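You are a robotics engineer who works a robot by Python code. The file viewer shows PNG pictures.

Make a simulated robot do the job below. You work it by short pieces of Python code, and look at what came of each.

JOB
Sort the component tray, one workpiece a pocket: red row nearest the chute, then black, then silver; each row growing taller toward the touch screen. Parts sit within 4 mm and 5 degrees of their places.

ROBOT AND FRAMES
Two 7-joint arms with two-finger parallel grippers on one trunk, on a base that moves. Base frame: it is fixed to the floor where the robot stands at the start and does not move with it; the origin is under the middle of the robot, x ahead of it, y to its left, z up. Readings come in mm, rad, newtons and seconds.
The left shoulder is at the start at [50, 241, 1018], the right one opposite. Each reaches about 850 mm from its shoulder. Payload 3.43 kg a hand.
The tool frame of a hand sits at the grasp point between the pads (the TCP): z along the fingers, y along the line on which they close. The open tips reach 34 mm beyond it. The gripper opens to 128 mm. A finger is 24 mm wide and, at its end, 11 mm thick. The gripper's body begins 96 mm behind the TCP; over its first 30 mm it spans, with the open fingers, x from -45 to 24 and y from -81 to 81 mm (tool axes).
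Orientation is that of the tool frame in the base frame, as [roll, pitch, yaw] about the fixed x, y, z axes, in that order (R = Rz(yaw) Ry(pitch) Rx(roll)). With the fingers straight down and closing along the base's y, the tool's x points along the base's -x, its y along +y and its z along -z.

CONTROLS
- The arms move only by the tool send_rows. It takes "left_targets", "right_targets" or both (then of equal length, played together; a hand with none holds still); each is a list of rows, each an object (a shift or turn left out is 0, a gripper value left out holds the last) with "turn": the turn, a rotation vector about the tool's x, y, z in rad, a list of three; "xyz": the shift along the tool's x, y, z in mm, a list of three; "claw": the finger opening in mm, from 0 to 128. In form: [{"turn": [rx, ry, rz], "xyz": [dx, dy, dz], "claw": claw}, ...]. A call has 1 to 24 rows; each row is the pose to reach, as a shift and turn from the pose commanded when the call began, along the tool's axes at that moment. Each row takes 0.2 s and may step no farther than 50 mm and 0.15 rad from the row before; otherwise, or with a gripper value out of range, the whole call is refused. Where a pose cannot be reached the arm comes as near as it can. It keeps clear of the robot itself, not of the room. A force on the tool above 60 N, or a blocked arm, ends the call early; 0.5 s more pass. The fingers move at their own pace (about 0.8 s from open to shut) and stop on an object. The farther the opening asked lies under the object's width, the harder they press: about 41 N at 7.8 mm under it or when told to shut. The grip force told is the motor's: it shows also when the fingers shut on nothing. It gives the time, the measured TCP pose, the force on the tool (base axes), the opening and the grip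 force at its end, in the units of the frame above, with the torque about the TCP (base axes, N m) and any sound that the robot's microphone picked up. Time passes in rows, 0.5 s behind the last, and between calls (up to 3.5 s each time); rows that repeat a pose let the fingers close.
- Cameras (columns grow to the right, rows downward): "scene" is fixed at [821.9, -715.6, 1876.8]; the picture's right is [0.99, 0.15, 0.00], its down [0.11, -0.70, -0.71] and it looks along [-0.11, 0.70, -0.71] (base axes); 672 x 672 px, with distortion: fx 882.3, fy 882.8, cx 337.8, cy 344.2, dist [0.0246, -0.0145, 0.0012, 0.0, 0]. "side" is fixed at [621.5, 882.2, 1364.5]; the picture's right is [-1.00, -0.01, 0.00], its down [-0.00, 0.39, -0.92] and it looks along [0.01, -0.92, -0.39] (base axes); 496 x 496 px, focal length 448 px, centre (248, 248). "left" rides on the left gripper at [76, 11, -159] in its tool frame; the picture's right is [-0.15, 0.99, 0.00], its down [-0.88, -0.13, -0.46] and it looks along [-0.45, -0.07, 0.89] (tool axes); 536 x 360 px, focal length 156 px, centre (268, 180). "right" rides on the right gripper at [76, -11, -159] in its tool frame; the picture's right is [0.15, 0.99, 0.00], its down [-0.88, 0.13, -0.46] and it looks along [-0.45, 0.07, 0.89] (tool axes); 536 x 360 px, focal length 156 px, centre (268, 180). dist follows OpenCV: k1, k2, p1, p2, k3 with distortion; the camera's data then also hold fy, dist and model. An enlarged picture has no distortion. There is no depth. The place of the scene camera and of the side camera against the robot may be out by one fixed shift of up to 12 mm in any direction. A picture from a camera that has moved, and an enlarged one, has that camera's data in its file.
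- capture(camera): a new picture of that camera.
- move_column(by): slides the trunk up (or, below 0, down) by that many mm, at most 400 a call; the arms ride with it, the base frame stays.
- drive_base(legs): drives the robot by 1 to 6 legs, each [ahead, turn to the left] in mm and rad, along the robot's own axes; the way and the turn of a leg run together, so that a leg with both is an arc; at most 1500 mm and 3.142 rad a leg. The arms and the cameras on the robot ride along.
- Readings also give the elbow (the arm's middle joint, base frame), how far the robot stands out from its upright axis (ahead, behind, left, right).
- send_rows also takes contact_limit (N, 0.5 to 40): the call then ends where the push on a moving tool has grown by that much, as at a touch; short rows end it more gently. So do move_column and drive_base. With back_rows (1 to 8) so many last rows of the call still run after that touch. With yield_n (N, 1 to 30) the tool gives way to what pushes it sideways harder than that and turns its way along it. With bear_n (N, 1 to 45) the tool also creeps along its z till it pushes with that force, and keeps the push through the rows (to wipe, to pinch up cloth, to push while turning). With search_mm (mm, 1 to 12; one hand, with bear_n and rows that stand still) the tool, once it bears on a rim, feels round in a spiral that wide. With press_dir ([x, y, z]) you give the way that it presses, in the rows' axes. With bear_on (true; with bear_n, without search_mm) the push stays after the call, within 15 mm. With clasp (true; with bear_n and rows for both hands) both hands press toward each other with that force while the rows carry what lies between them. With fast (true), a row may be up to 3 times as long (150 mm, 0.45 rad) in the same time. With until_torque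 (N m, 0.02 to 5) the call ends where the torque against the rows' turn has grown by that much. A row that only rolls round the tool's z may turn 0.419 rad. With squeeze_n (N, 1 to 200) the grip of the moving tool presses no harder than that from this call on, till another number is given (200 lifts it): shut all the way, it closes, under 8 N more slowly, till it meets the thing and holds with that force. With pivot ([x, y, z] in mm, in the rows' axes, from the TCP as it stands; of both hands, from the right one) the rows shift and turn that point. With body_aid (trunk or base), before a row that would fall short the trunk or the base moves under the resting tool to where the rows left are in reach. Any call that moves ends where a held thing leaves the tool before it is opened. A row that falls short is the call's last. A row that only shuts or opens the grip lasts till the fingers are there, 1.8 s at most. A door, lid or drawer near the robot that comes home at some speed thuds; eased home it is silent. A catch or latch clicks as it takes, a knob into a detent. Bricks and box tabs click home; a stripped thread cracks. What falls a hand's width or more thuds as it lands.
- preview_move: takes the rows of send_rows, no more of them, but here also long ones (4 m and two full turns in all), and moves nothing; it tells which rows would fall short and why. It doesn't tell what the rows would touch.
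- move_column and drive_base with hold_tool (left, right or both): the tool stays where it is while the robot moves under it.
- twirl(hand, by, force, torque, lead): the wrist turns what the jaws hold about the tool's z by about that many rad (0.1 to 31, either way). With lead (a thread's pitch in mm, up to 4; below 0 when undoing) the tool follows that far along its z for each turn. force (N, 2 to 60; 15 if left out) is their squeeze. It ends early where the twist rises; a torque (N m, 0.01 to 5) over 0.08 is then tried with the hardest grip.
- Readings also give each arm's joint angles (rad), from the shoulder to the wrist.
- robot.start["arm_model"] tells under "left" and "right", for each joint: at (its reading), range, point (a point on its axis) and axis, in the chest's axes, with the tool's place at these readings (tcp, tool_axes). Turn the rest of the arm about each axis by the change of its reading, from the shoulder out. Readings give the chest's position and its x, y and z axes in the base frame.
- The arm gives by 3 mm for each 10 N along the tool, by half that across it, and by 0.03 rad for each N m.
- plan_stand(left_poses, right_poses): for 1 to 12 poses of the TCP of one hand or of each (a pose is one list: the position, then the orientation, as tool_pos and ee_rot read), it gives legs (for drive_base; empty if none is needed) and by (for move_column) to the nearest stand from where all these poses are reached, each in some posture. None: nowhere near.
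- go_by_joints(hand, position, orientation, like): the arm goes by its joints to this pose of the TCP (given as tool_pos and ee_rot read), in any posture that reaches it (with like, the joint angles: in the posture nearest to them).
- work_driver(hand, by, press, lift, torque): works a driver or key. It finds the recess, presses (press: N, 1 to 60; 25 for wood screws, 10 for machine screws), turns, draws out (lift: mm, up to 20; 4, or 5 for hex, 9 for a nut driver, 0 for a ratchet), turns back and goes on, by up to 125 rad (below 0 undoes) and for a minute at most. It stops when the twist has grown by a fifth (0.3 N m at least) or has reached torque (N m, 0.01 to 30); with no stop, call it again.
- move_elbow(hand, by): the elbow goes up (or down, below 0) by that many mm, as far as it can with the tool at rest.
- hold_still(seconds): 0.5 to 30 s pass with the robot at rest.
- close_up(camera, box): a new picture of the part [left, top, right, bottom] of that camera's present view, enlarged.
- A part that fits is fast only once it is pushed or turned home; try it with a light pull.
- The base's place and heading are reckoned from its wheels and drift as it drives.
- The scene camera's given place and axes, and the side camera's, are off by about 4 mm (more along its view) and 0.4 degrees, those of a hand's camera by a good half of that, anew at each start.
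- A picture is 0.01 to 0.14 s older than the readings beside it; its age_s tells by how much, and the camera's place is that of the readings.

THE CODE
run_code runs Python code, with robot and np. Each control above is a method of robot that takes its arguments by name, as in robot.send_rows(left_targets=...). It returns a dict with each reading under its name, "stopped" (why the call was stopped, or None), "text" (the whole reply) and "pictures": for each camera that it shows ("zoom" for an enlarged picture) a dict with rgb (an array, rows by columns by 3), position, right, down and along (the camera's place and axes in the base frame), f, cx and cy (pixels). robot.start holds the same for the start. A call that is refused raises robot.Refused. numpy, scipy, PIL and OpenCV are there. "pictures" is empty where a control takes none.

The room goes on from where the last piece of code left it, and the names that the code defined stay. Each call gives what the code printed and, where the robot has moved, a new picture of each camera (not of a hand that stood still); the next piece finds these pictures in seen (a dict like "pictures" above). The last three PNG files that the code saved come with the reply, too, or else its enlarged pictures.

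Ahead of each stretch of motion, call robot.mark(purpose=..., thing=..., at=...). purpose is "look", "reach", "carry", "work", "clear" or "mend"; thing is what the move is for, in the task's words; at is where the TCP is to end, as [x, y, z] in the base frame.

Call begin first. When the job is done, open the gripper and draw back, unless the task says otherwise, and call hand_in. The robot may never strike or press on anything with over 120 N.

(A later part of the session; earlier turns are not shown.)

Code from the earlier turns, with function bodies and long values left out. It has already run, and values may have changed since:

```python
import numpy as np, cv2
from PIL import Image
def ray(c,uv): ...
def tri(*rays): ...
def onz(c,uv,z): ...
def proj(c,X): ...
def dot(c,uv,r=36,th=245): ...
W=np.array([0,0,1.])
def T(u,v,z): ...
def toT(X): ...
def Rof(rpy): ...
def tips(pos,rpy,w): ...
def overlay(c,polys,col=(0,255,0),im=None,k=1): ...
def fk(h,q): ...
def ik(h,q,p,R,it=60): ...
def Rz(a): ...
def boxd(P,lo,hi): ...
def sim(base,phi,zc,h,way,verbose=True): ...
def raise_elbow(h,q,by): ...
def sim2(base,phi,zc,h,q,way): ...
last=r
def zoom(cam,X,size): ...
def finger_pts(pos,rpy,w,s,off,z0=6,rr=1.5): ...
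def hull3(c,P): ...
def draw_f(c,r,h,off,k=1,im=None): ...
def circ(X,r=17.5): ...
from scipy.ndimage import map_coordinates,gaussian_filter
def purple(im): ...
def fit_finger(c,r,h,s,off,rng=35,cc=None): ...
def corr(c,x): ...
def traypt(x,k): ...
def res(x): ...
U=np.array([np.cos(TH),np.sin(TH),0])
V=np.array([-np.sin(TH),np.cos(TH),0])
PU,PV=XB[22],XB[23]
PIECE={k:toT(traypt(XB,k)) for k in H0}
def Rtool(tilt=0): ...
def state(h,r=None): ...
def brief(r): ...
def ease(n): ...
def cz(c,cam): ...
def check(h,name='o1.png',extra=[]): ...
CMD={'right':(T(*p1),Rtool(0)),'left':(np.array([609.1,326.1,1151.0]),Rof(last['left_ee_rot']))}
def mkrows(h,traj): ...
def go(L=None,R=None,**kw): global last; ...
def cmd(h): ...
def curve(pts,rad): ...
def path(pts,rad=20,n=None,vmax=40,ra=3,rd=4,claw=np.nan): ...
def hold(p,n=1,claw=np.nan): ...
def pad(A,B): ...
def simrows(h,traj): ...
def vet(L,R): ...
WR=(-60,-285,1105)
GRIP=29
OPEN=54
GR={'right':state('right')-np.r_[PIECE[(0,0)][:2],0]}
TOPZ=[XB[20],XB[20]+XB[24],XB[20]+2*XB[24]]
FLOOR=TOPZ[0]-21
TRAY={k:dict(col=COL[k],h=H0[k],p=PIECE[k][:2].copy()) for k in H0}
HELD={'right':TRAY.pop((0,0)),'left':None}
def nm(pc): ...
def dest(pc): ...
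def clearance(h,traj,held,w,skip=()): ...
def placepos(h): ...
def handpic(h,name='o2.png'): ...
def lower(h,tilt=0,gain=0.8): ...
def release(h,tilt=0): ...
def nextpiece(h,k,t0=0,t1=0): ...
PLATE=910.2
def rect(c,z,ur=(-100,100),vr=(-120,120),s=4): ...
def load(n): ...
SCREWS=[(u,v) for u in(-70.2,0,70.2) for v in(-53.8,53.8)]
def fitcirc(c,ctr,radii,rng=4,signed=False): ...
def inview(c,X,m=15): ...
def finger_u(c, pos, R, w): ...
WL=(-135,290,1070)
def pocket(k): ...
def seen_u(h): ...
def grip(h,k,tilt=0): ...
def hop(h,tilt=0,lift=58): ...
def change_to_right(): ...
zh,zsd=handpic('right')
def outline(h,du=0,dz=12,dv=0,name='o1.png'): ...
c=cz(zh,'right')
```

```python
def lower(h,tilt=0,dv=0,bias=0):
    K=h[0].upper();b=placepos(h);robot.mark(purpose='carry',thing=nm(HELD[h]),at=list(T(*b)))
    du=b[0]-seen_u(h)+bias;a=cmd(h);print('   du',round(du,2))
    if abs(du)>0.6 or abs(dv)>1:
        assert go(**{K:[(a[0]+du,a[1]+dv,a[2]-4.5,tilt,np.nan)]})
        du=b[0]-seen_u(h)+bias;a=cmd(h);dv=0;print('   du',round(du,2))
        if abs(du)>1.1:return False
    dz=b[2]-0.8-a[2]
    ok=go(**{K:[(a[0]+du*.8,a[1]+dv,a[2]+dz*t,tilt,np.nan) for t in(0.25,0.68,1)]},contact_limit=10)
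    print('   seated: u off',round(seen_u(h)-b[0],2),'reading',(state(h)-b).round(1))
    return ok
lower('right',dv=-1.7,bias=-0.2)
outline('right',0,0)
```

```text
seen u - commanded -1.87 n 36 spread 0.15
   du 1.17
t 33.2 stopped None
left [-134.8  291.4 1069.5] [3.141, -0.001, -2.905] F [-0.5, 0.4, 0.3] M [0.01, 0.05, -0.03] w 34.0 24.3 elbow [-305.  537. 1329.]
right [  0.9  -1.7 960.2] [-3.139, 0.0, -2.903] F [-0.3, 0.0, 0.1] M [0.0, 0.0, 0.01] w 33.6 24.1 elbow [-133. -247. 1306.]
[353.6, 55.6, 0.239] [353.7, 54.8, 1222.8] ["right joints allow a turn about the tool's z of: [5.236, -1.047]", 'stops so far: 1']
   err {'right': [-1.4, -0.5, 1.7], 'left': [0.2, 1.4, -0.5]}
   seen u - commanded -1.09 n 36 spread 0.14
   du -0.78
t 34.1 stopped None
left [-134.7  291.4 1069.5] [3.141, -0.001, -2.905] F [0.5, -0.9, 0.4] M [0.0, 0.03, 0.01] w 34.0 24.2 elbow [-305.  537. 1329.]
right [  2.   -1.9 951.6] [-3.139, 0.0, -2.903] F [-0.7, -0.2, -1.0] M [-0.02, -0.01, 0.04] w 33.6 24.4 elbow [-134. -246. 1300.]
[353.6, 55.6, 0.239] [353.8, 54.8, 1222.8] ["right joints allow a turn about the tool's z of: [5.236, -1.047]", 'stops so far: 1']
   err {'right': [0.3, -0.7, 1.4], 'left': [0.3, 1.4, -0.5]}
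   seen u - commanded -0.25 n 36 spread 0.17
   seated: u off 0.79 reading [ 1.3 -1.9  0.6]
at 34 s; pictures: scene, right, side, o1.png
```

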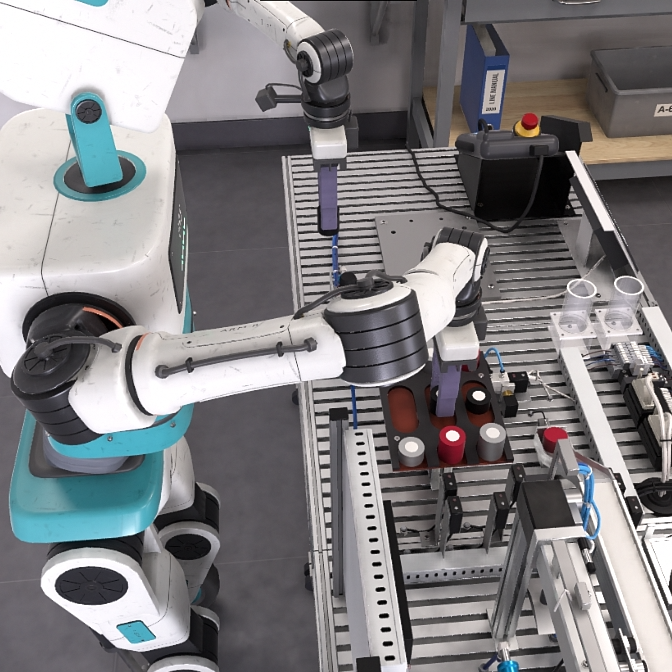

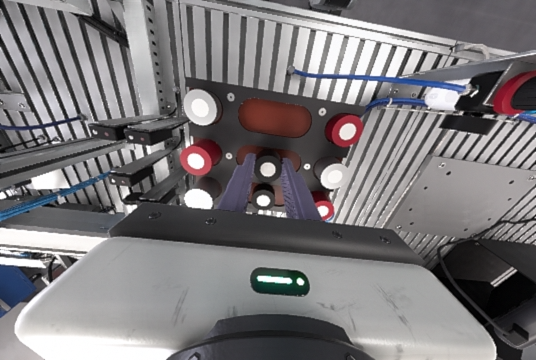

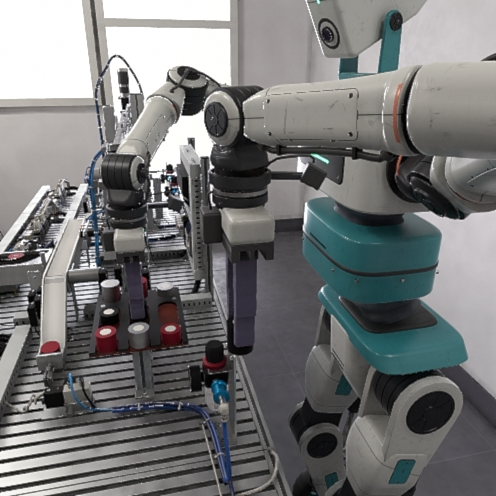

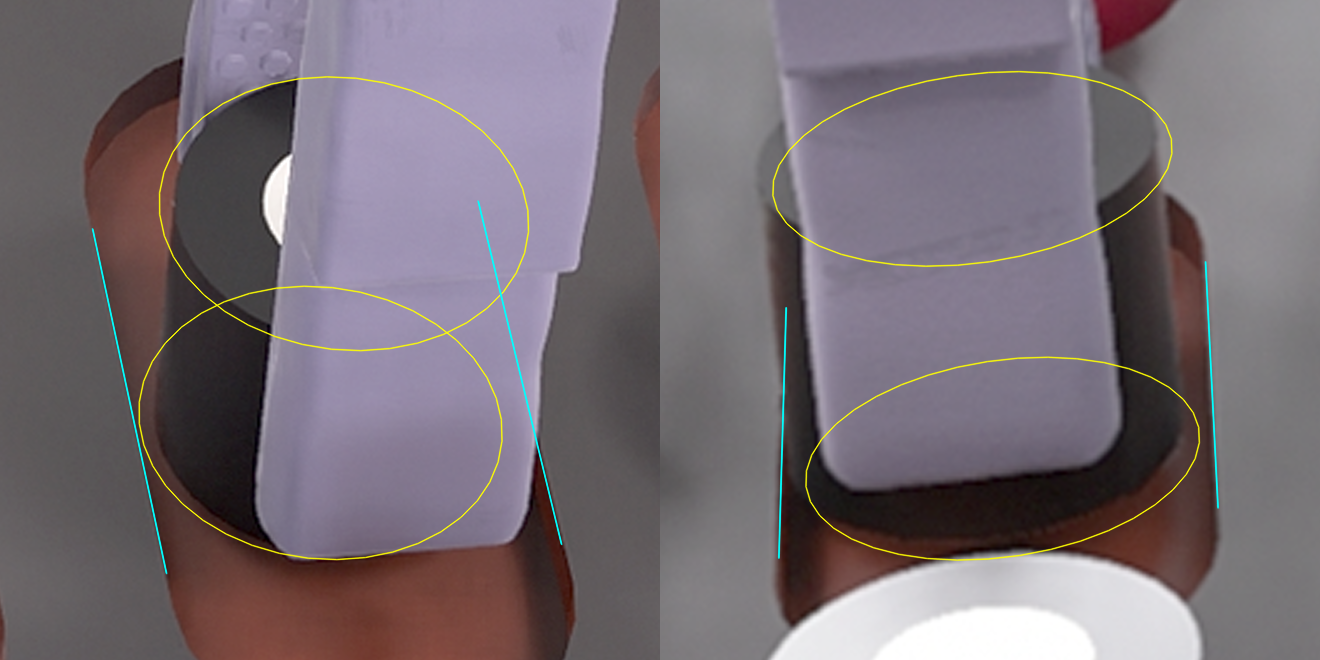

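```python
def release(h,d=(0,0,0),tilt=0):
    pc=HELD[h];p=cmd(h)+d;robot.mark(purpose='clear',thing=nm(pc),at=list(T(*p)))
    pc['p']=pocket(dest(pc))
    tr=(hold([*p,tilt]) if np.any(d) else [])+hold([*p,tilt],1,OPEN)
    assert go(**{h[0].upper():tr})
    TRAY[dest(pc)]=pc;HELD[h]=None
def hop(h,tilt=0,lift=58):
    a=cmd(h);b=placepos(h);z=b[2]+lift
    tr=path([[*a,tilt],[a[0],a[1],z,tilt],[b[0],b[1],z,tilt],[b[0],b[1],b[2]+9,tilt]],[(28,25),(25,28)],vmax=30,rd=5)
    simrows(h,tr);assert clearance(h,tr,True,34)>6
    robot.mark(purpose='carry',thing=nm(HELD[h]),at=list(T(*b)))
    assert go(**{h[0].upper():tr})
release('right',(-0.6,1.0,-1.2))
nextpiece('right',(1,2));grip('right',(1,2));hop('right')
du=seen_u('right')-placepos('right')[0];print('piece off',du)
outline('right',0,9);zh,zsd=handpic('right');
```

```text
t 34.8 stopped None
left [-134.8  291.4 1069.5] [3.141, -0.001, -2.905] F [0.2, 0.2, -1.2] M [-0.01, 0.04, 0.0] w 34.0 24.7 elbow [-305.  537. 1329.]
right [  2.6  -0.9 949.2] [-3.139, 0.0, -2.905] F [-0.3, -0.9, -0.8] M [0.01, 0.0, 0.04] w 53.6 0.0 elbow [-132. -246. 1300.]
[353.6, 55.6, 0.239] [353.7, 54.8, 1222.8] ["right joints allow a turn about the tool's z of: [5.236, -1.047]", 'stops so far: 1']
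   err {'right': [1.4, -0.7, 0.2], 'left': [0.2, 1.4, -0.5]}
right 9 rows; ik err 0.0001 limit margin 0.33 board 111.0 q end [ 1.81 -0.07 -2.05  1.23 -1.15  1.21 -1.98]
right least gap to other pieces 7.7
t 37.0 stopped None
left [-134.7  291.4 1069.4] [3.141, -0.001, -2.905] F [0.1, 0.2, -1.0] M [0.0, 0.02, 0.0] w 34.0 24.0 elbow [-307.  535. 1330.]
right [ -1.7  83.6 950.4] [-3.139, -0.002, -2.903] F [-0.4, -0.4, 0.3] M [0.01, -0.01, 0.01] w 53.6 0.0 elbow [-127. -167. 1289.]
[353.6, 55.5, 0.239] [354.7, 55.8, 1224.3] ["right joints allow a turn about the tool's z of: [3.142, -1.047]", 'stops so far: 1']
   err {'right': [-1.7, -0.0, -1.6], 'left': [0.3, 1.4, -0.6]}
   seen u - commanded -1.63 n 36 spread 0.06
t 37.9 stopped None
left [-134.8  291.4 1069.5] [3.141, -0.001, -2.905] F [0.3, -1.0, -0.7] M [-0.03, 0.03, -0.01] w 34.0 24.4 elbow [-307.  535. 1330.]
right [ -1.7  83.6 950.2] [-3.139, -0.002, -2.903] F [0.1, -0.4, 0.1] M [0.01, 0.0, -0.02] w 33.8 24.8 elbow [-127. -167. 1289.]
[353.6, 55.6, 0.239] [354.7, 55.9, 1224.3] ["right joints allow a turn about the tool's z of: [3.142, -1.047]", 'stops so far: 1']
   err {'right': [-1.7, -0.0, -1.8], 'left': [0.2, 1.4, -0.5]}
   seen u - commanded -1.62 n 36 spread 0.1
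   grasp [ -1.63   0.   952.  ]
right 11 rows; ik err 0.0 limit margin 0.33 board 115.0 q end [ 1.95  0.21 -2.11  1.72 -1.23  1.09 -1.82]
right least gap to other pieces 17.4
t 40.6 stopped None
left [-134.7  291.4 1069.5] [3.141, -0.001, -2.907] F [-0.5, -0.3, -0.2] M [0.03, -0.02, 0.03] w 34.0 24.7 elbow [-307.  535. 1330.]
right [-54.7   0.  959.9] [-3.139, -0.002, -2.905] F [-0.2, -0.1, -1.5] M [0.02, 0.02, -0.01] w 33.8 25.1 elbow [-140. -258. 1326.]
[353.6, 55.5, 0.239] [354.7, 55.9, 1224.0] ["right joints allow a turn about the tool's z of: [5.236, -1.222]", 'stops so far: 1']
   err {'right': [1.1, 0.0, -1.1], 'left': [0.3, 1.4, -0.5]}
   seen u - commanded 0.52 n 36 spread 0.08
piece off 0.5153536560084362
at 41 s; pictures: scene, right, side, o1.png, o2.png
```

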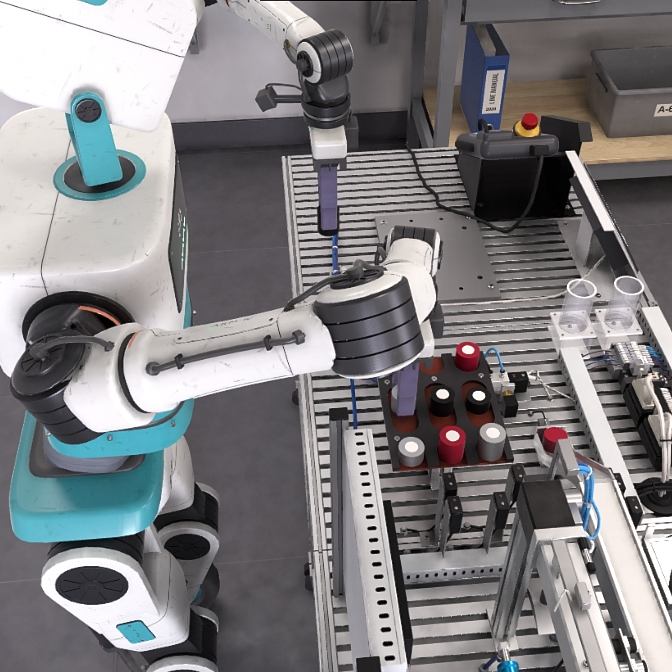

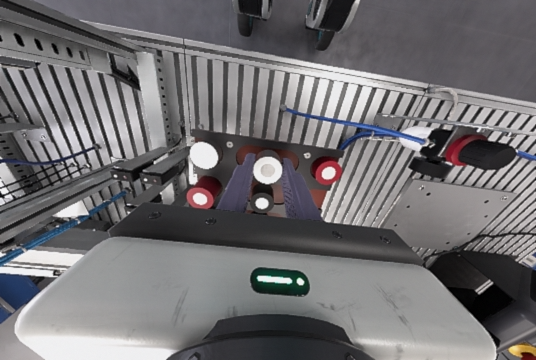

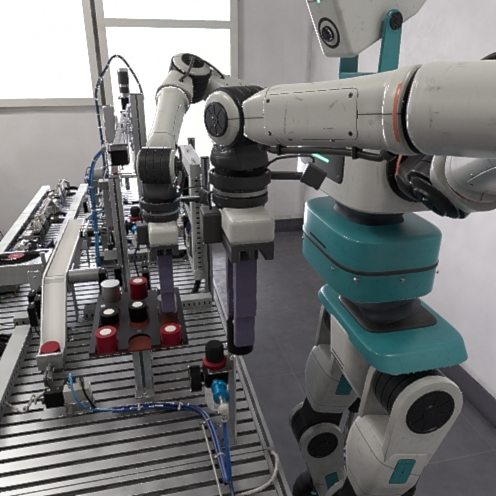

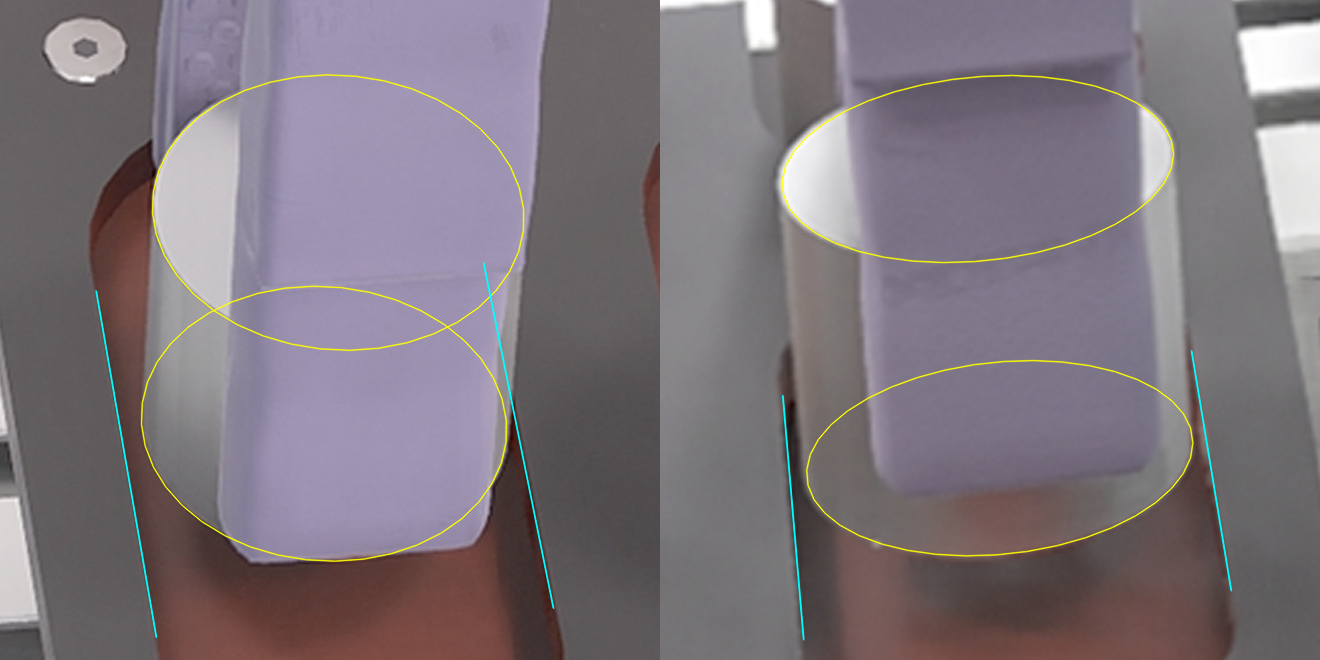

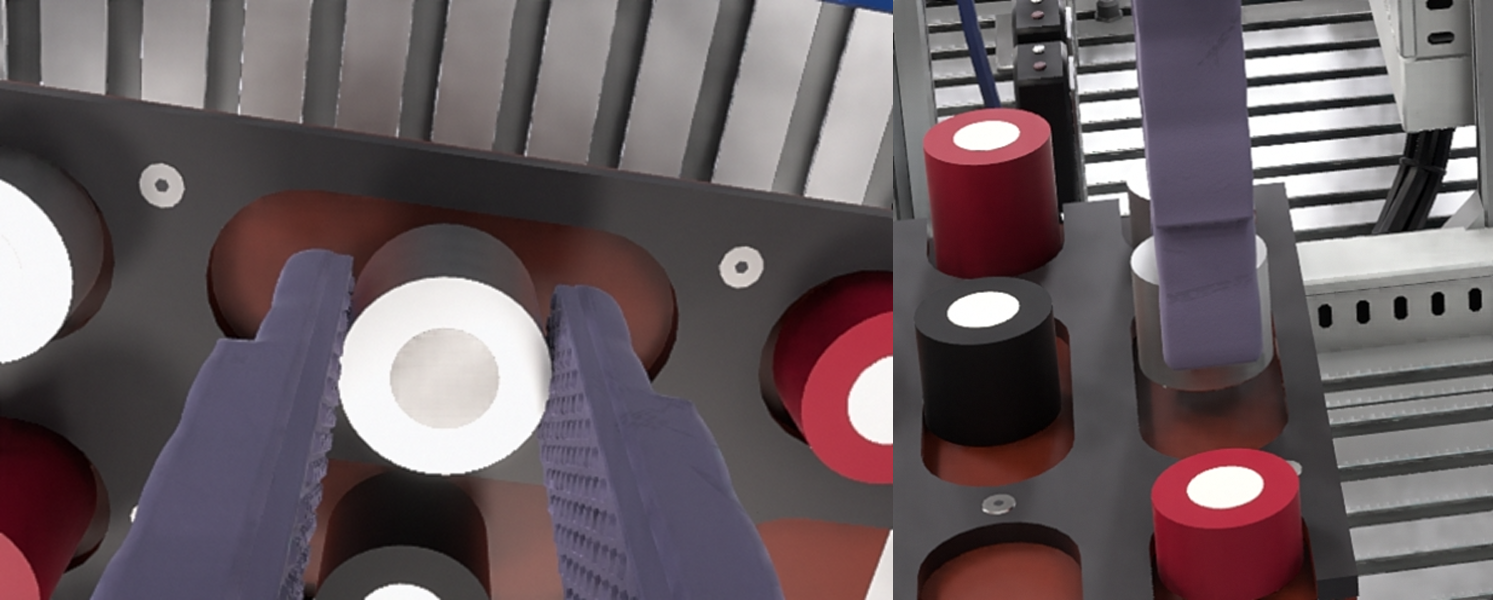

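```python
ZG={'right':950.3,'left':958.9}
_grip=grip
def grip(h,k,tilt=0):
    _grip(h,k,tilt);ZG[h]=state(h)[2]
def lower(h,du=0,dv=0,dz=-9.5,tilt=0):
    b=placepos(h);robot.mark(purpose='carry',thing=nm(HELD[h]),at=list(T(*b)));a=cmd(h)
    ok=go(**{h[0].upper():[(a[0]+du,a[1]+dv,a[2]+dz*t,tilt,np.nan) for t in(0.22,0.66,1)]},contact_limit=10)
    eu=seen_u(h)-b[0];ez=state(h)[2]-ZG[h];ev=state(h)[1]-b[1];F=np.array(last[h+'_contact_force'])
    print('   seated: u off',round(eu,2),'v',round(ev,1),'z',round(ez,1))
    return ok and abs(eu)<1.3 and ez<1.6 and abs(ev)<2.2 and (F[2]<3 or ez<0.8)
def change_to_left():
    a=cmd('right');b=placepos('left')
    R=path([a,(a[0],a[1],1040),(WR[0],-150,1100),WR],[(45,50),(50,50)])
    L=hold(WL,3)+path([WL,(b[0],b[1],1050),(b[0],b[1],b[2]+9)],[(70,45)],rd=5)
    L,R=pad(L,R);vet(L,R);assert clearance('left',L,True,34)>6 and clearance('right',R,True,34)>6
    robot.mark(purpose='carry',thing=nm(HELD['left']),at=list(T(*b)))
    assert go(L=L,R=R)
if lower('right',du=-0.5):
    release('right');nextpiece('right',(0,2));grip('right',(0,2));change_to_left()
    print('piece off',seen_u('left')-placepos('left')[0])
    outline('left',0,9);zh,zsd=handpic('left')
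else:
    outline('right',0,0);zh,zsd=handpic('right')
```

```text
t 41.6 stopped None
left [-134.7  291.4 1069.5] [3.141, -0.001, -2.905] F [0.5, -0.4, -0.8] M [-0.02, 0.0, 0.01] w 34.0 24.7 elbow [-307.  535. 1330.]
right [-55.8  -1.4 950.5] [-3.139, -0.002, -2.903] F [-0.1, -0.6, -0.9] M [0.02, -0.03, 0.02] w 33.8 24.8 elbow [-140. -253. 1323.]
[353.6, 55.6, 0.239] [354.7, 55.9, 1224.0] ["right joints allow a turn about the tool's z of: [5.061, -1.222]", 'stops so far: 1']
   err {'right': [0.6, -1.4, -1.0], 'left': [0.3, 1.4, -0.5]}
   seen u - commanded 0.31 n 36 spread 0.06
   seated: u off -0.19 v -1.4 z 0.2
t 42.4 stopped None
left [-134.8  291.4 1069.5] [3.141, -0.001, -2.905] F [-0.7, 0.3, -0.3] M [-0.01, -0.02, -0.02] w 34.0 23.6 elbow [-307.  535. 1330.]
right [-55.8  -1.3 950.4] [-3.139, -0.002, -2.903] F [0.8, -0.4, 0.0] M [0.03, -0.06, 0.01] w 53.9 0.1 elbow [-140. -253. 1323.]
[353.6, 55.6, 0.239] [354.7, 55.9, 1224.1] ["right joints allow a turn about the tool's z of: [5.061, -1.222]", 'stops so far: 1']
   err {'right': [0.6, -1.3, -1.1], 'left': [0.2, 1.4, -0.5]}
right 9 rows; ik err 0.0001 limit margin 0.36 board 121.0 q end [ 1.87 -0.04 -2.06  1.48 -1.19  1.12 -1.79]
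right least gap to other pieces 7.6
t 44.6 stopped None
left [-134.7  291.4 1069.6] [3.141, 0.0, -2.905] F [0.1, -0.2, -0.6] M [0.0, 0.02, 0.01] w 34.0 24.1 elbow [-307.  539. 1328.]
right [-53.5  83.  948.5] [-3.139, -0.002, -2.903] F [-0.4, -0.5, -0.7] M [0.0, 0.0, -0.02] w 53.9 0.0 elbow [-131. -179. 1306.]
[353.6, 55.6, 0.239] [352.3, 55.0, 1222.0] ["right joints allow a turn about the tool's z of: [2.793, -1.222]", 'stops so far: 1']
   err {'right': [0.7, -0.7, 0.0], 'left': [0.3, 1.4, -0.4]}
   seen u - commanded 0.15 n 36 spread 0.05
t 45.6 stopped None
left [-134.8  291.4 1069.5] [3.141, -0.001, -2.905] F [0.1, -1.0, 0.5] M [-0.02, 0.0, 0.03] w 34.0 24.0 elbow [-307.  539. 1328.]
right [-53.6  82.3 948.2] [-3.139, -0.002, -2.903] F [0.3, 0.4, 0.4] M [-0.01, -0.03, 0.02] w 33.7 24.4 elbow [-133. -180. 1310.]
[353.6, 55.6, 0.239] [352.3, 55.0, 1222.0] ["right joints allow a turn about the tool's z of: [2.793, -1.222]", 'stops so far: 1']
   err {'right': [0.7, -1.4, -0.3], 'left': [0.2, 1.4, -0.5]}
   seen u - commanded 0.44 n 36 spread 0.08
   grasp [  0.3   0.  948.5]
left 15 rows; ik err 0.0001 limit margin 0.3 board 321.0 q end [ 1.9   0.23 -2.09  1.51 -1.2   1.17 -2.02]
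right 15 rows; ik err 0.0 limit margin 0.36 board 73.0 q end [ 2.32  1.04 -2.12  1.86 -1.2   1.58 -2.42]
arm gap [222. 222. 223. 235. 252. 258. 261. 266. 272. 282. 300. 330. 354. 369. 374.]
left least gap to other pieces 19.8
right least gap to other pieces 35.1
t 49.1 stopped None
left [ -1.5  82.8 965.4] [3.141, -0.001, -2.905] F [-0.5, -0.4, -0.2] M [0.0, 0.03, 0.03] w 34.0 24.1 elbow [-134.  325. 1312.]
right [ -60.2 -287.2 1103.6] [-3.139, -0.002, -2.903] F [0.1, -0.1, -1.3] M [0.02, -0.02, -0.01] w 33.7 24.0 elbow [-296. -470. 1330.]
[353.6, 55.6, 0.239] [354.1, 54.9, 1223.4] ["left joints allow a turn about the tool's z of: [1.047, -5.236]", "right joints allow a turn about the tool's z of: [5.411, -0.524]", 'stops so far: 1']
   err {'right': [-0.2, -2.2, -1.4], 'left': [-1.0, -1.2, -1.6]}
   seen u - commanded -1.55 n 36 spread 0.2
piece off -1.5454643693567593
at 49 s; pictures: scene, right, left, side, o1.png, o2.png
```

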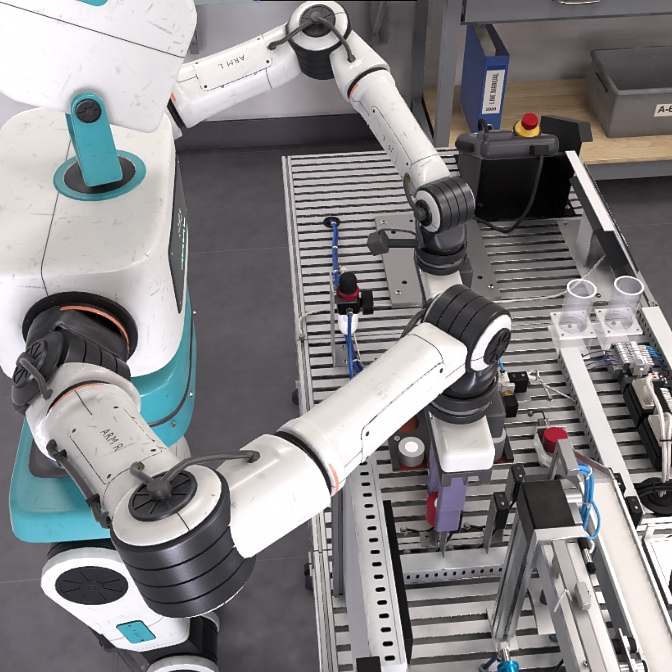

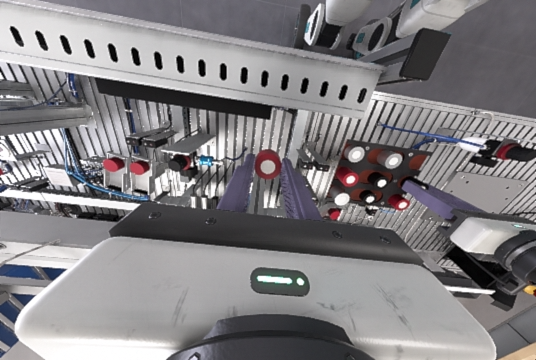

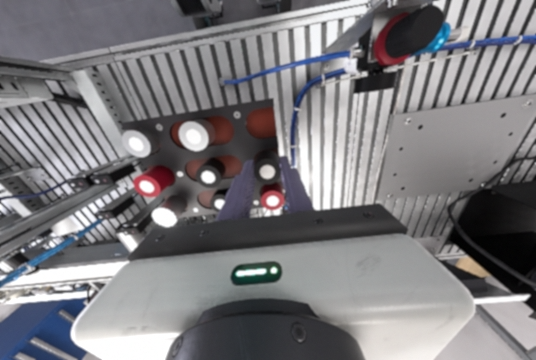

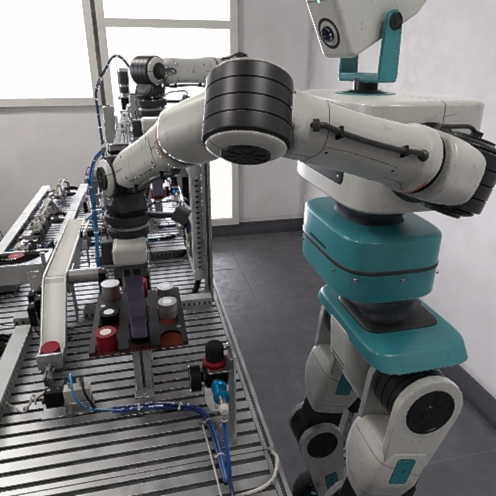

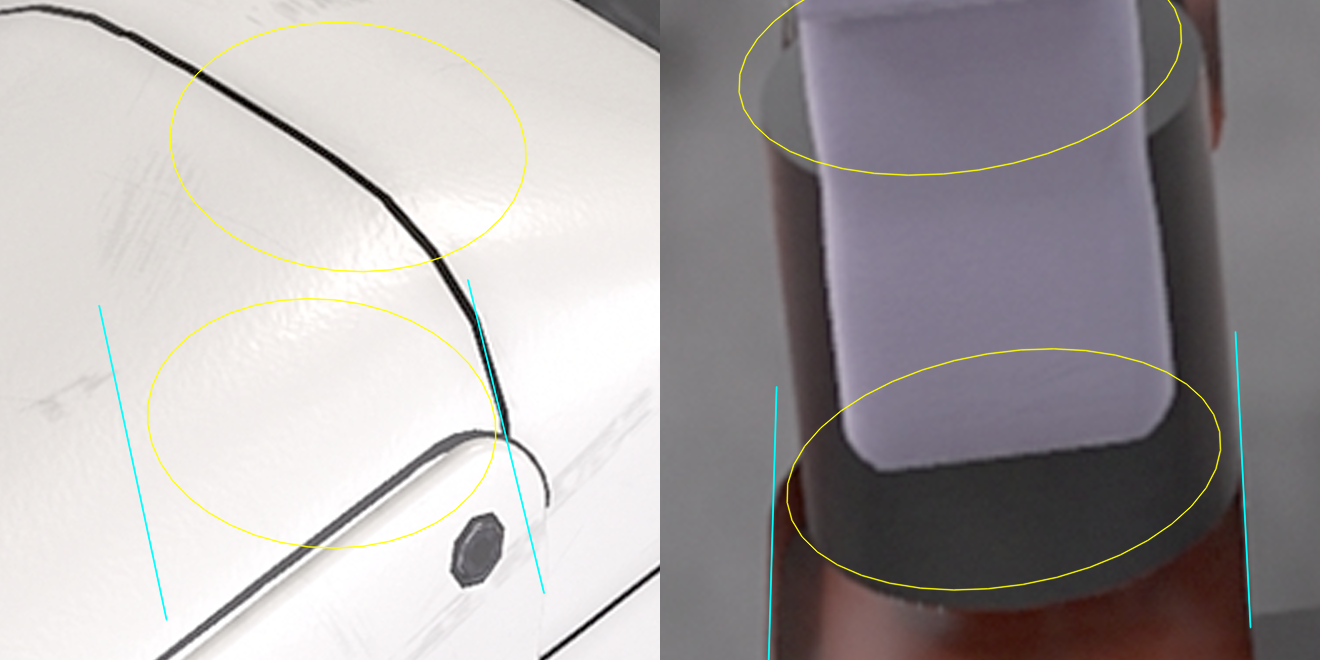

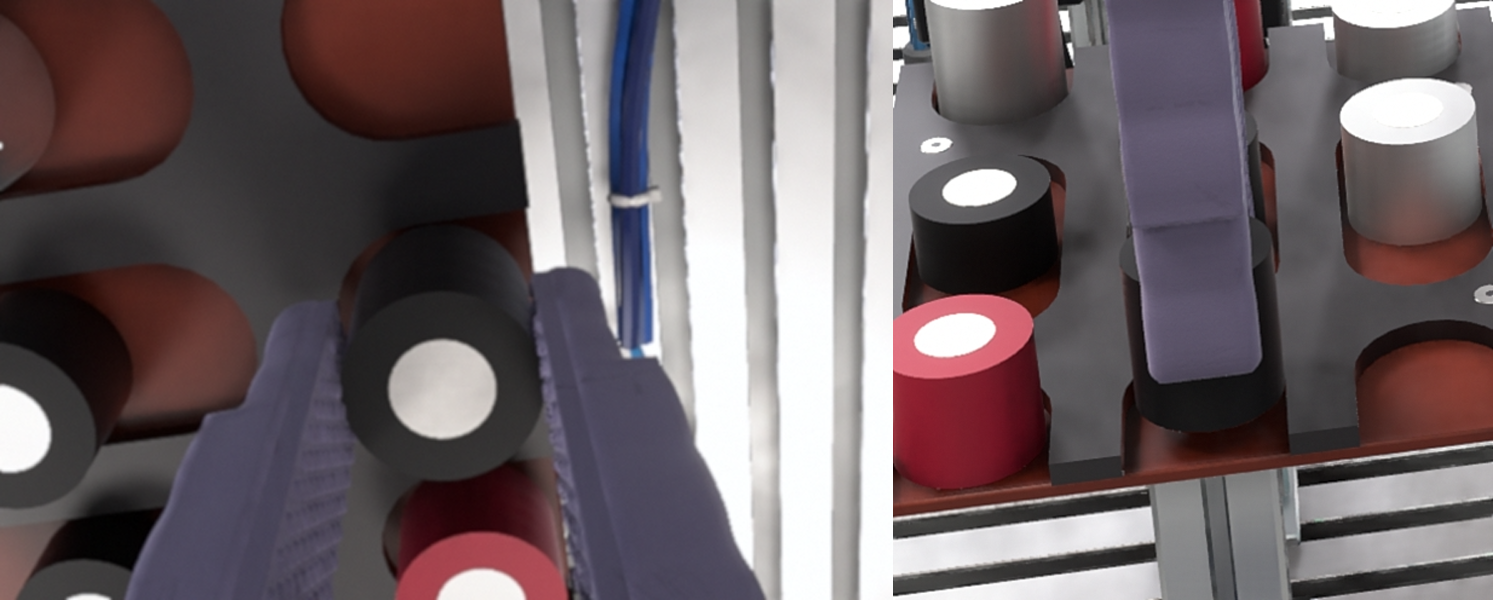

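```python
def trim(h,du,dv=0,dz=0,tilt=0):
    a=cmd(h)+[du,dv,dz];assert go(**{h[0].upper():hold([*a,tilt])})
    e=seen_u(h)-placepos(h)[0];print('piece off',round(e,2),'v',(state(h)[1]-placepos(h)[1]).round(1),'z',(state(h)[2]-ZG[h]).round(1));return e
e=trim('left',1.2,0.8)
ok=False
if abs(e)<0.8:
    ok=lower('left',du=-0.6*e,dz=-8)
print(ok)
outline('left',0,0 if abs(e)<0.8 else 7);zh,zsd=handpic('left')
for tl in(0,0.08,0.12,0.16):
    simrows('left',path([[*cmd('left'),0],[0,84,1000,0],[52,-84,1015,tl],[52,-84,958,tl]]))
```

```text
t 49.7 stopped None
left [ -0.7  84.1 966.3] [3.141, -0.001, -2.905] F [-0.1, 0.0, -1.1] M [0.01, 0.01, 0.0] w 34.0 24.2 elbow [-134.  325. 1312.]
right [ -60.3 -287.1 1103.6] [-3.139, -0.002, -2.903] F [0.1, -0.7, -0.1] M [0.03, -0.01, 0.0] w 33.7 23.9 elbow [-296. -470. 1330.]
[353.6, 55.6, 0.239] [354.1, 54.9, 1223.4] ["left joints allow a turn about the tool's z of: [1.047, -5.236]", 'stops so far: 1']
   err {'right': [-0.3, -2.1, -1.4], 'left': [-1.3, -0.7, -0.7]}
   seen u - commanded -1.54 n 36 spread 0.18
piece off -0.34 v 0.1 z 7.4
t 50.8 stopped None
left [  0.9  83.9 960.1] [3.141, 0.0, -2.905] F [0.0, 0.5, -1.0] M [-0.02, -0.01, -0.02] w 34.0 24.0 elbow [-134.  326. 1311.]
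right [ -60.4 -287.  1103.6] [-3.139, -0.002, -2.903] F [0.9, -0.1, 0.4] M [-0.03, 0.02, 0.03] w 33.7 24.2 elbow [-296. -470. 1330.]
[353.6, 55.6, 0.239] [354.0, 54.9, 1223.4] ["left joints allow a turn about the tool's z of: [1.047, -5.236]", 'stops so far: 1']
   err {'right': [-0.4, -2.0, -1.4], 'left': [0.1, -0.9, 1.1]}
   seen u - commanded -0.42 n 36 spread 0.11
   seated: u off 0.98 v -0.1 z 1.2
True
left 10 rows; ik err 0.0001 limit margin 0.0 board 222.0 q end [ 1.62 -0.4  -1.95  0.52 -1.2   1.42 -2.26]
left 10 rows; ik err 0.0001 limit margin 0.06 board 209.0 q end [ 1.71 -0.35 -2.04  0.72 -1.16  1.3  -2.15]
left 10 rows; ik err 0.0001 limit margin 0.08 board 201.0 q end [ 1.73 -0.33 -2.05  0.8  -1.19  1.25 -2.09]
left 10 rows; ik err 0.0001 limit margin 0.09 board 194.0 q end [ 1.75 -0.31 -2.06  0.87 -1.22  1.21 -2.03]
at 51 s; pictures: scene, left, side, o1.png, o2.png
```

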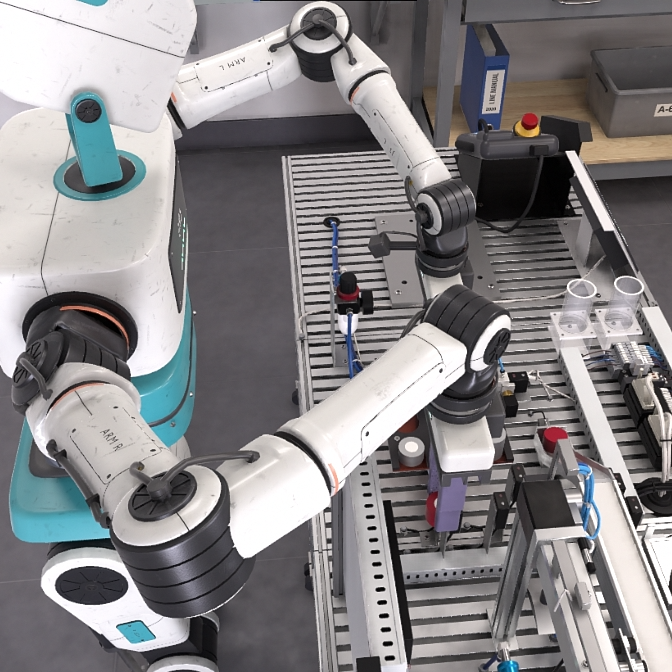

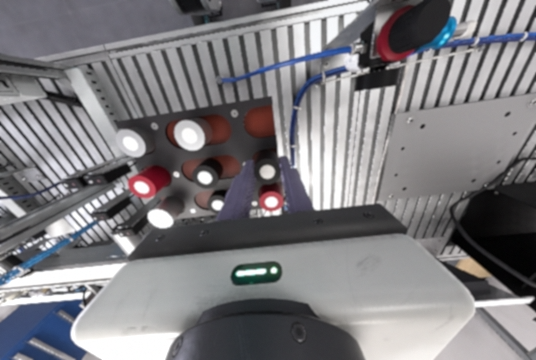

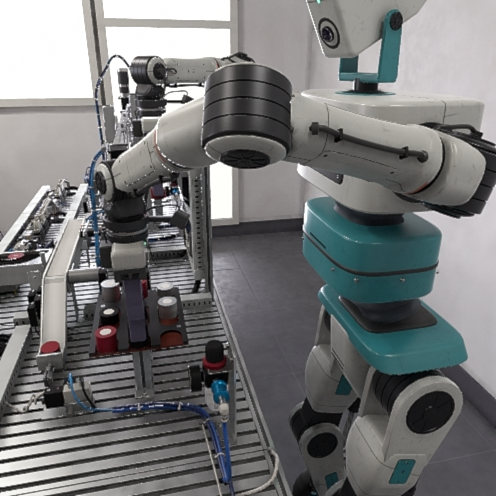

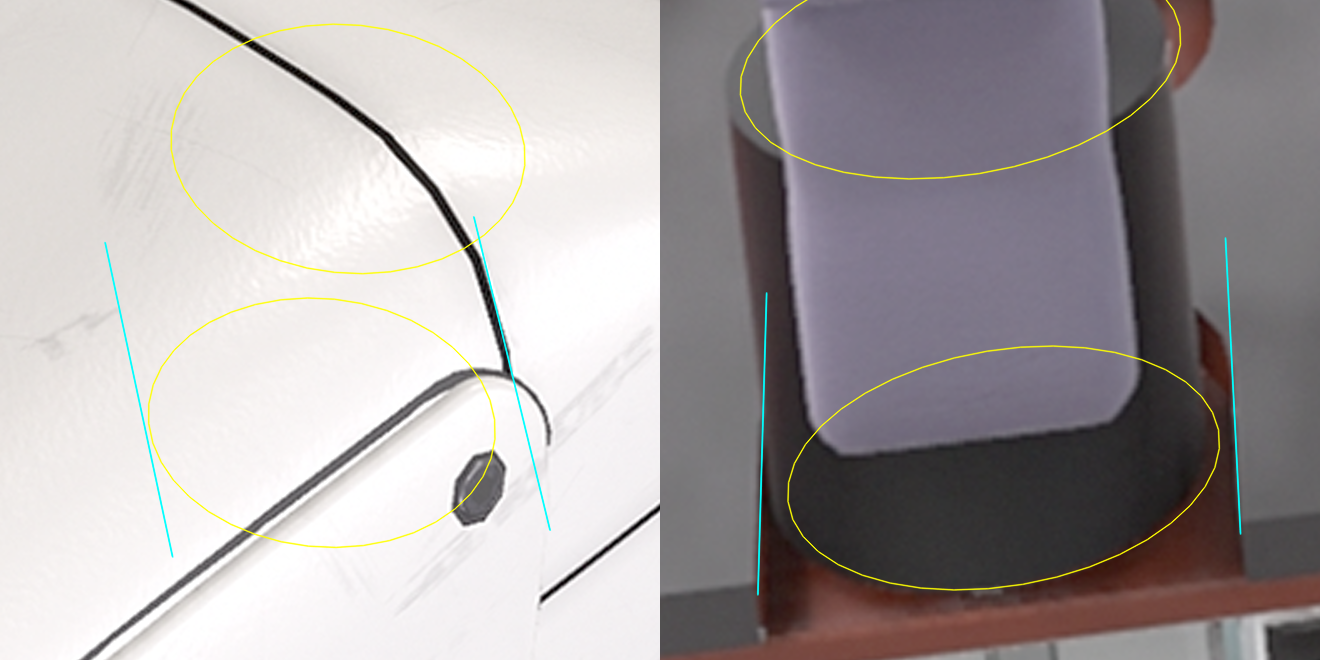

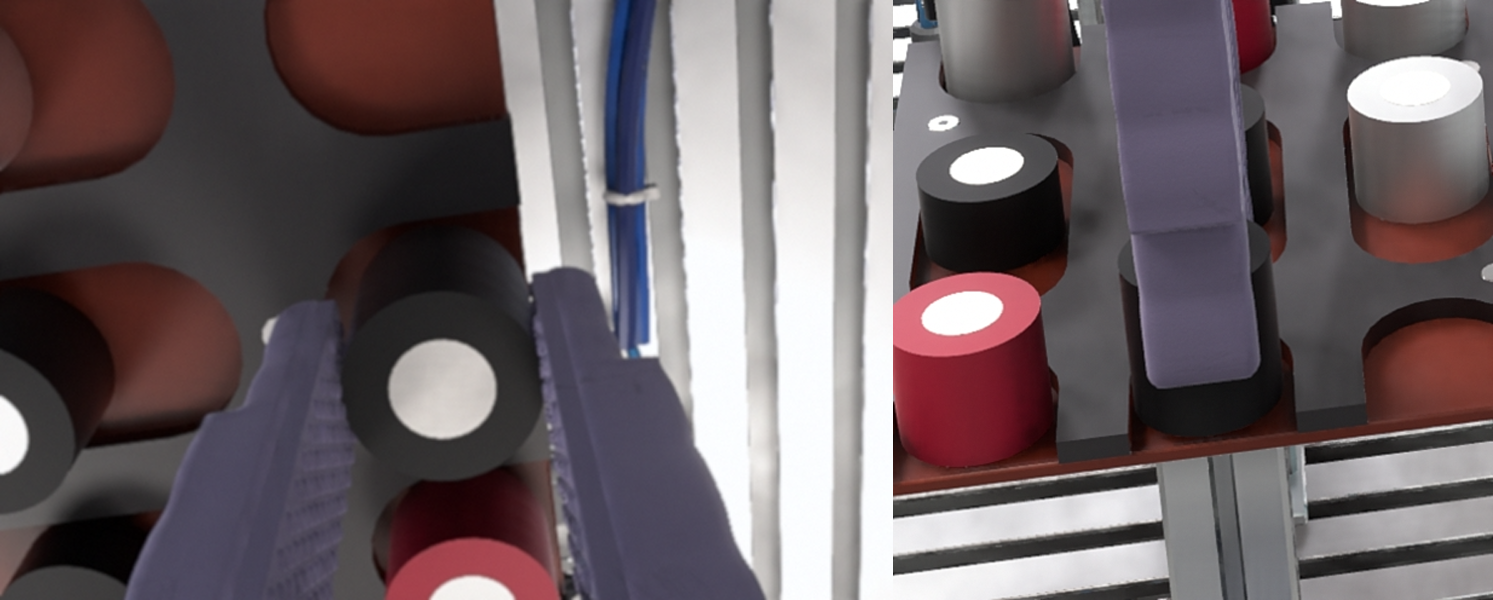

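```python
TL=0.12
tr=path([[*cmd('left'),0],[0,84,1000,0],[52,-84,1016,TL],[52,-84,958,TL]])
pv=robot.preview_move(left_targets=mkrows('left',tr));print(pv['text'])
release('left',(-0.8,0,-0.8))
assert 'every row is in reach' in pv['text']
nextpiece('left',(2,0),0,TL)
handpic('left','o3.png')
assert abs(state('left')-cmd('left')).max()<3.5
grip('left',(2,0),TL);hop('left',TL)
print('piece off',seen_u('left')-placepos('left')[0],'z',state('left')[2]-ZG['left'])
outline('left',0,9);zh,zsd=handpic('left')
```

```text
every row is in reach
t 51.6 stopped None
left [  1.4  86.1 959.9] [3.141, -0.001, -2.905] F [0.3, 0.2, 0.7] M [0.01, 0.04, 0.01] w 53.9 0.1 elbow [-134.  326. 1311.]
right [ -60.4 -287.1 1103.6] [-3.139, -0.002, -2.903] F [0.7, -0.6, -0.4] M [0.01, 0.0, -0.01] w 33.7 23.7 elbow [-296. -470. 1330.]
[353.6, 55.6, 0.239] [354.0, 54.8, 1223.4] ["left joints allow a turn about the tool's z of: [1.047, -5.236]", 'stops so far: 1']
   err {'right': [-0.4, -2.1, -1.4], 'left': [1.3, 1.3, 1.7]}
left 12 rows; ik err 0.0 limit margin 0.08 board 201.0 q end [ 1.73 -0.32 -2.05  0.81 -1.19  1.25 -2.09]
left least gap to other pieces 6.1
t 54.5 stopped None
left [ 51.8 -83.2 958.9] [3.139, 0.119, -2.901] F [-0.4, -0.2, -0.2] M [0.0, 0.01, 0.01] w 53.9 0.1 elbow [-141.  159. 1254.]
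right [ -60.4 -287.2 1103.6] [-3.139, -0.002, -2.903] F [-0.2, -0.3, 0.8] M [0.01, 0.0, 0.0] w 33.7 24.4 elbow [-296. -470. 1330.]
[353.6, 55.5, 0.239] [354.0, 54.8, 1223.2] ["left joints allow a turn about the tool's z of: [0.873, 0.0]", 'stops so far: 1']
   err {'right': [-0.4, -2.2, -1.4], 'left': [0.5, 0.5, 0.9]}
   seen u - commanded 1.86 n 36 spread 0.14
t 55.8 stopped None
left [ 51.9 -83.1 959. ] [3.139, 0.119, -2.901] F [0.5, -0.1, -0.8] M [-0.03, 0.02, -0.01] w 33.9 24.3 elbow [-141.  159. 1254.]
right [ -60.4 -287.  1103.6] [-3.139, -0.002, -2.903] F [-0.1, 0.1, -0.7] M [0.0, 0.0, 0.01] w 33.7 24.0 elbow [-296. -470. 1330.]
[353.6, 55.6, 0.239] [354.0, 54.9, 1223.1] ["left joints allow a turn about the tool's z of: [0.873, 0.0]", 'stops so far: 1']
   err {'right': [-0.4, -2.0, -1.4], 'left': [0.6, 0.6, 1.0]}
   seen u - commanded 1.44 n 36 spread 0.18
   grasp [ -1.27   0.   958.  ]
left 14 rows; ik err 0.0 limit margin 0.09 board 202.0 q end [ 1.97  0.3  -2.09  1.87 -1.42  1.09 -1.68]
left least gap to other pieces 10.5
t 59.1 stopped None
left [-55.4  86.9 965.4] [3.139, 0.119, -2.901] F [-0.5, 0.9, -1.4] M [-0.01, -0.01, 0.0] w 33.9 24.2 elbow [-147.  348. 1329.]
right [ -60.3 -287.  1103.7] [-3.139, -0.002, -2.903] F [0.2, 0.1, -0.8] M [0.0, -0.02, 0.03] w 33.7 24.6 elbow [-298. -468. 1329.]
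[353.6, 55.6, 0.239] [354.6, 55.4, 1223.5] ["left joints allow a turn about the tool's z of: [1.222, -4.887]", 'stops so far: 1']
   err {'right': [-0.3, -2.0, -1.3], 'left': [0.1, 2.9, -1.6]}
   seen u - commanded -0.76 n 34 spread 0.18
piece off -0.7564231047235239 z 6.399999999999977
at 59 s; pictures: scene, left, side, o3.png, o1.png, o2.png
```

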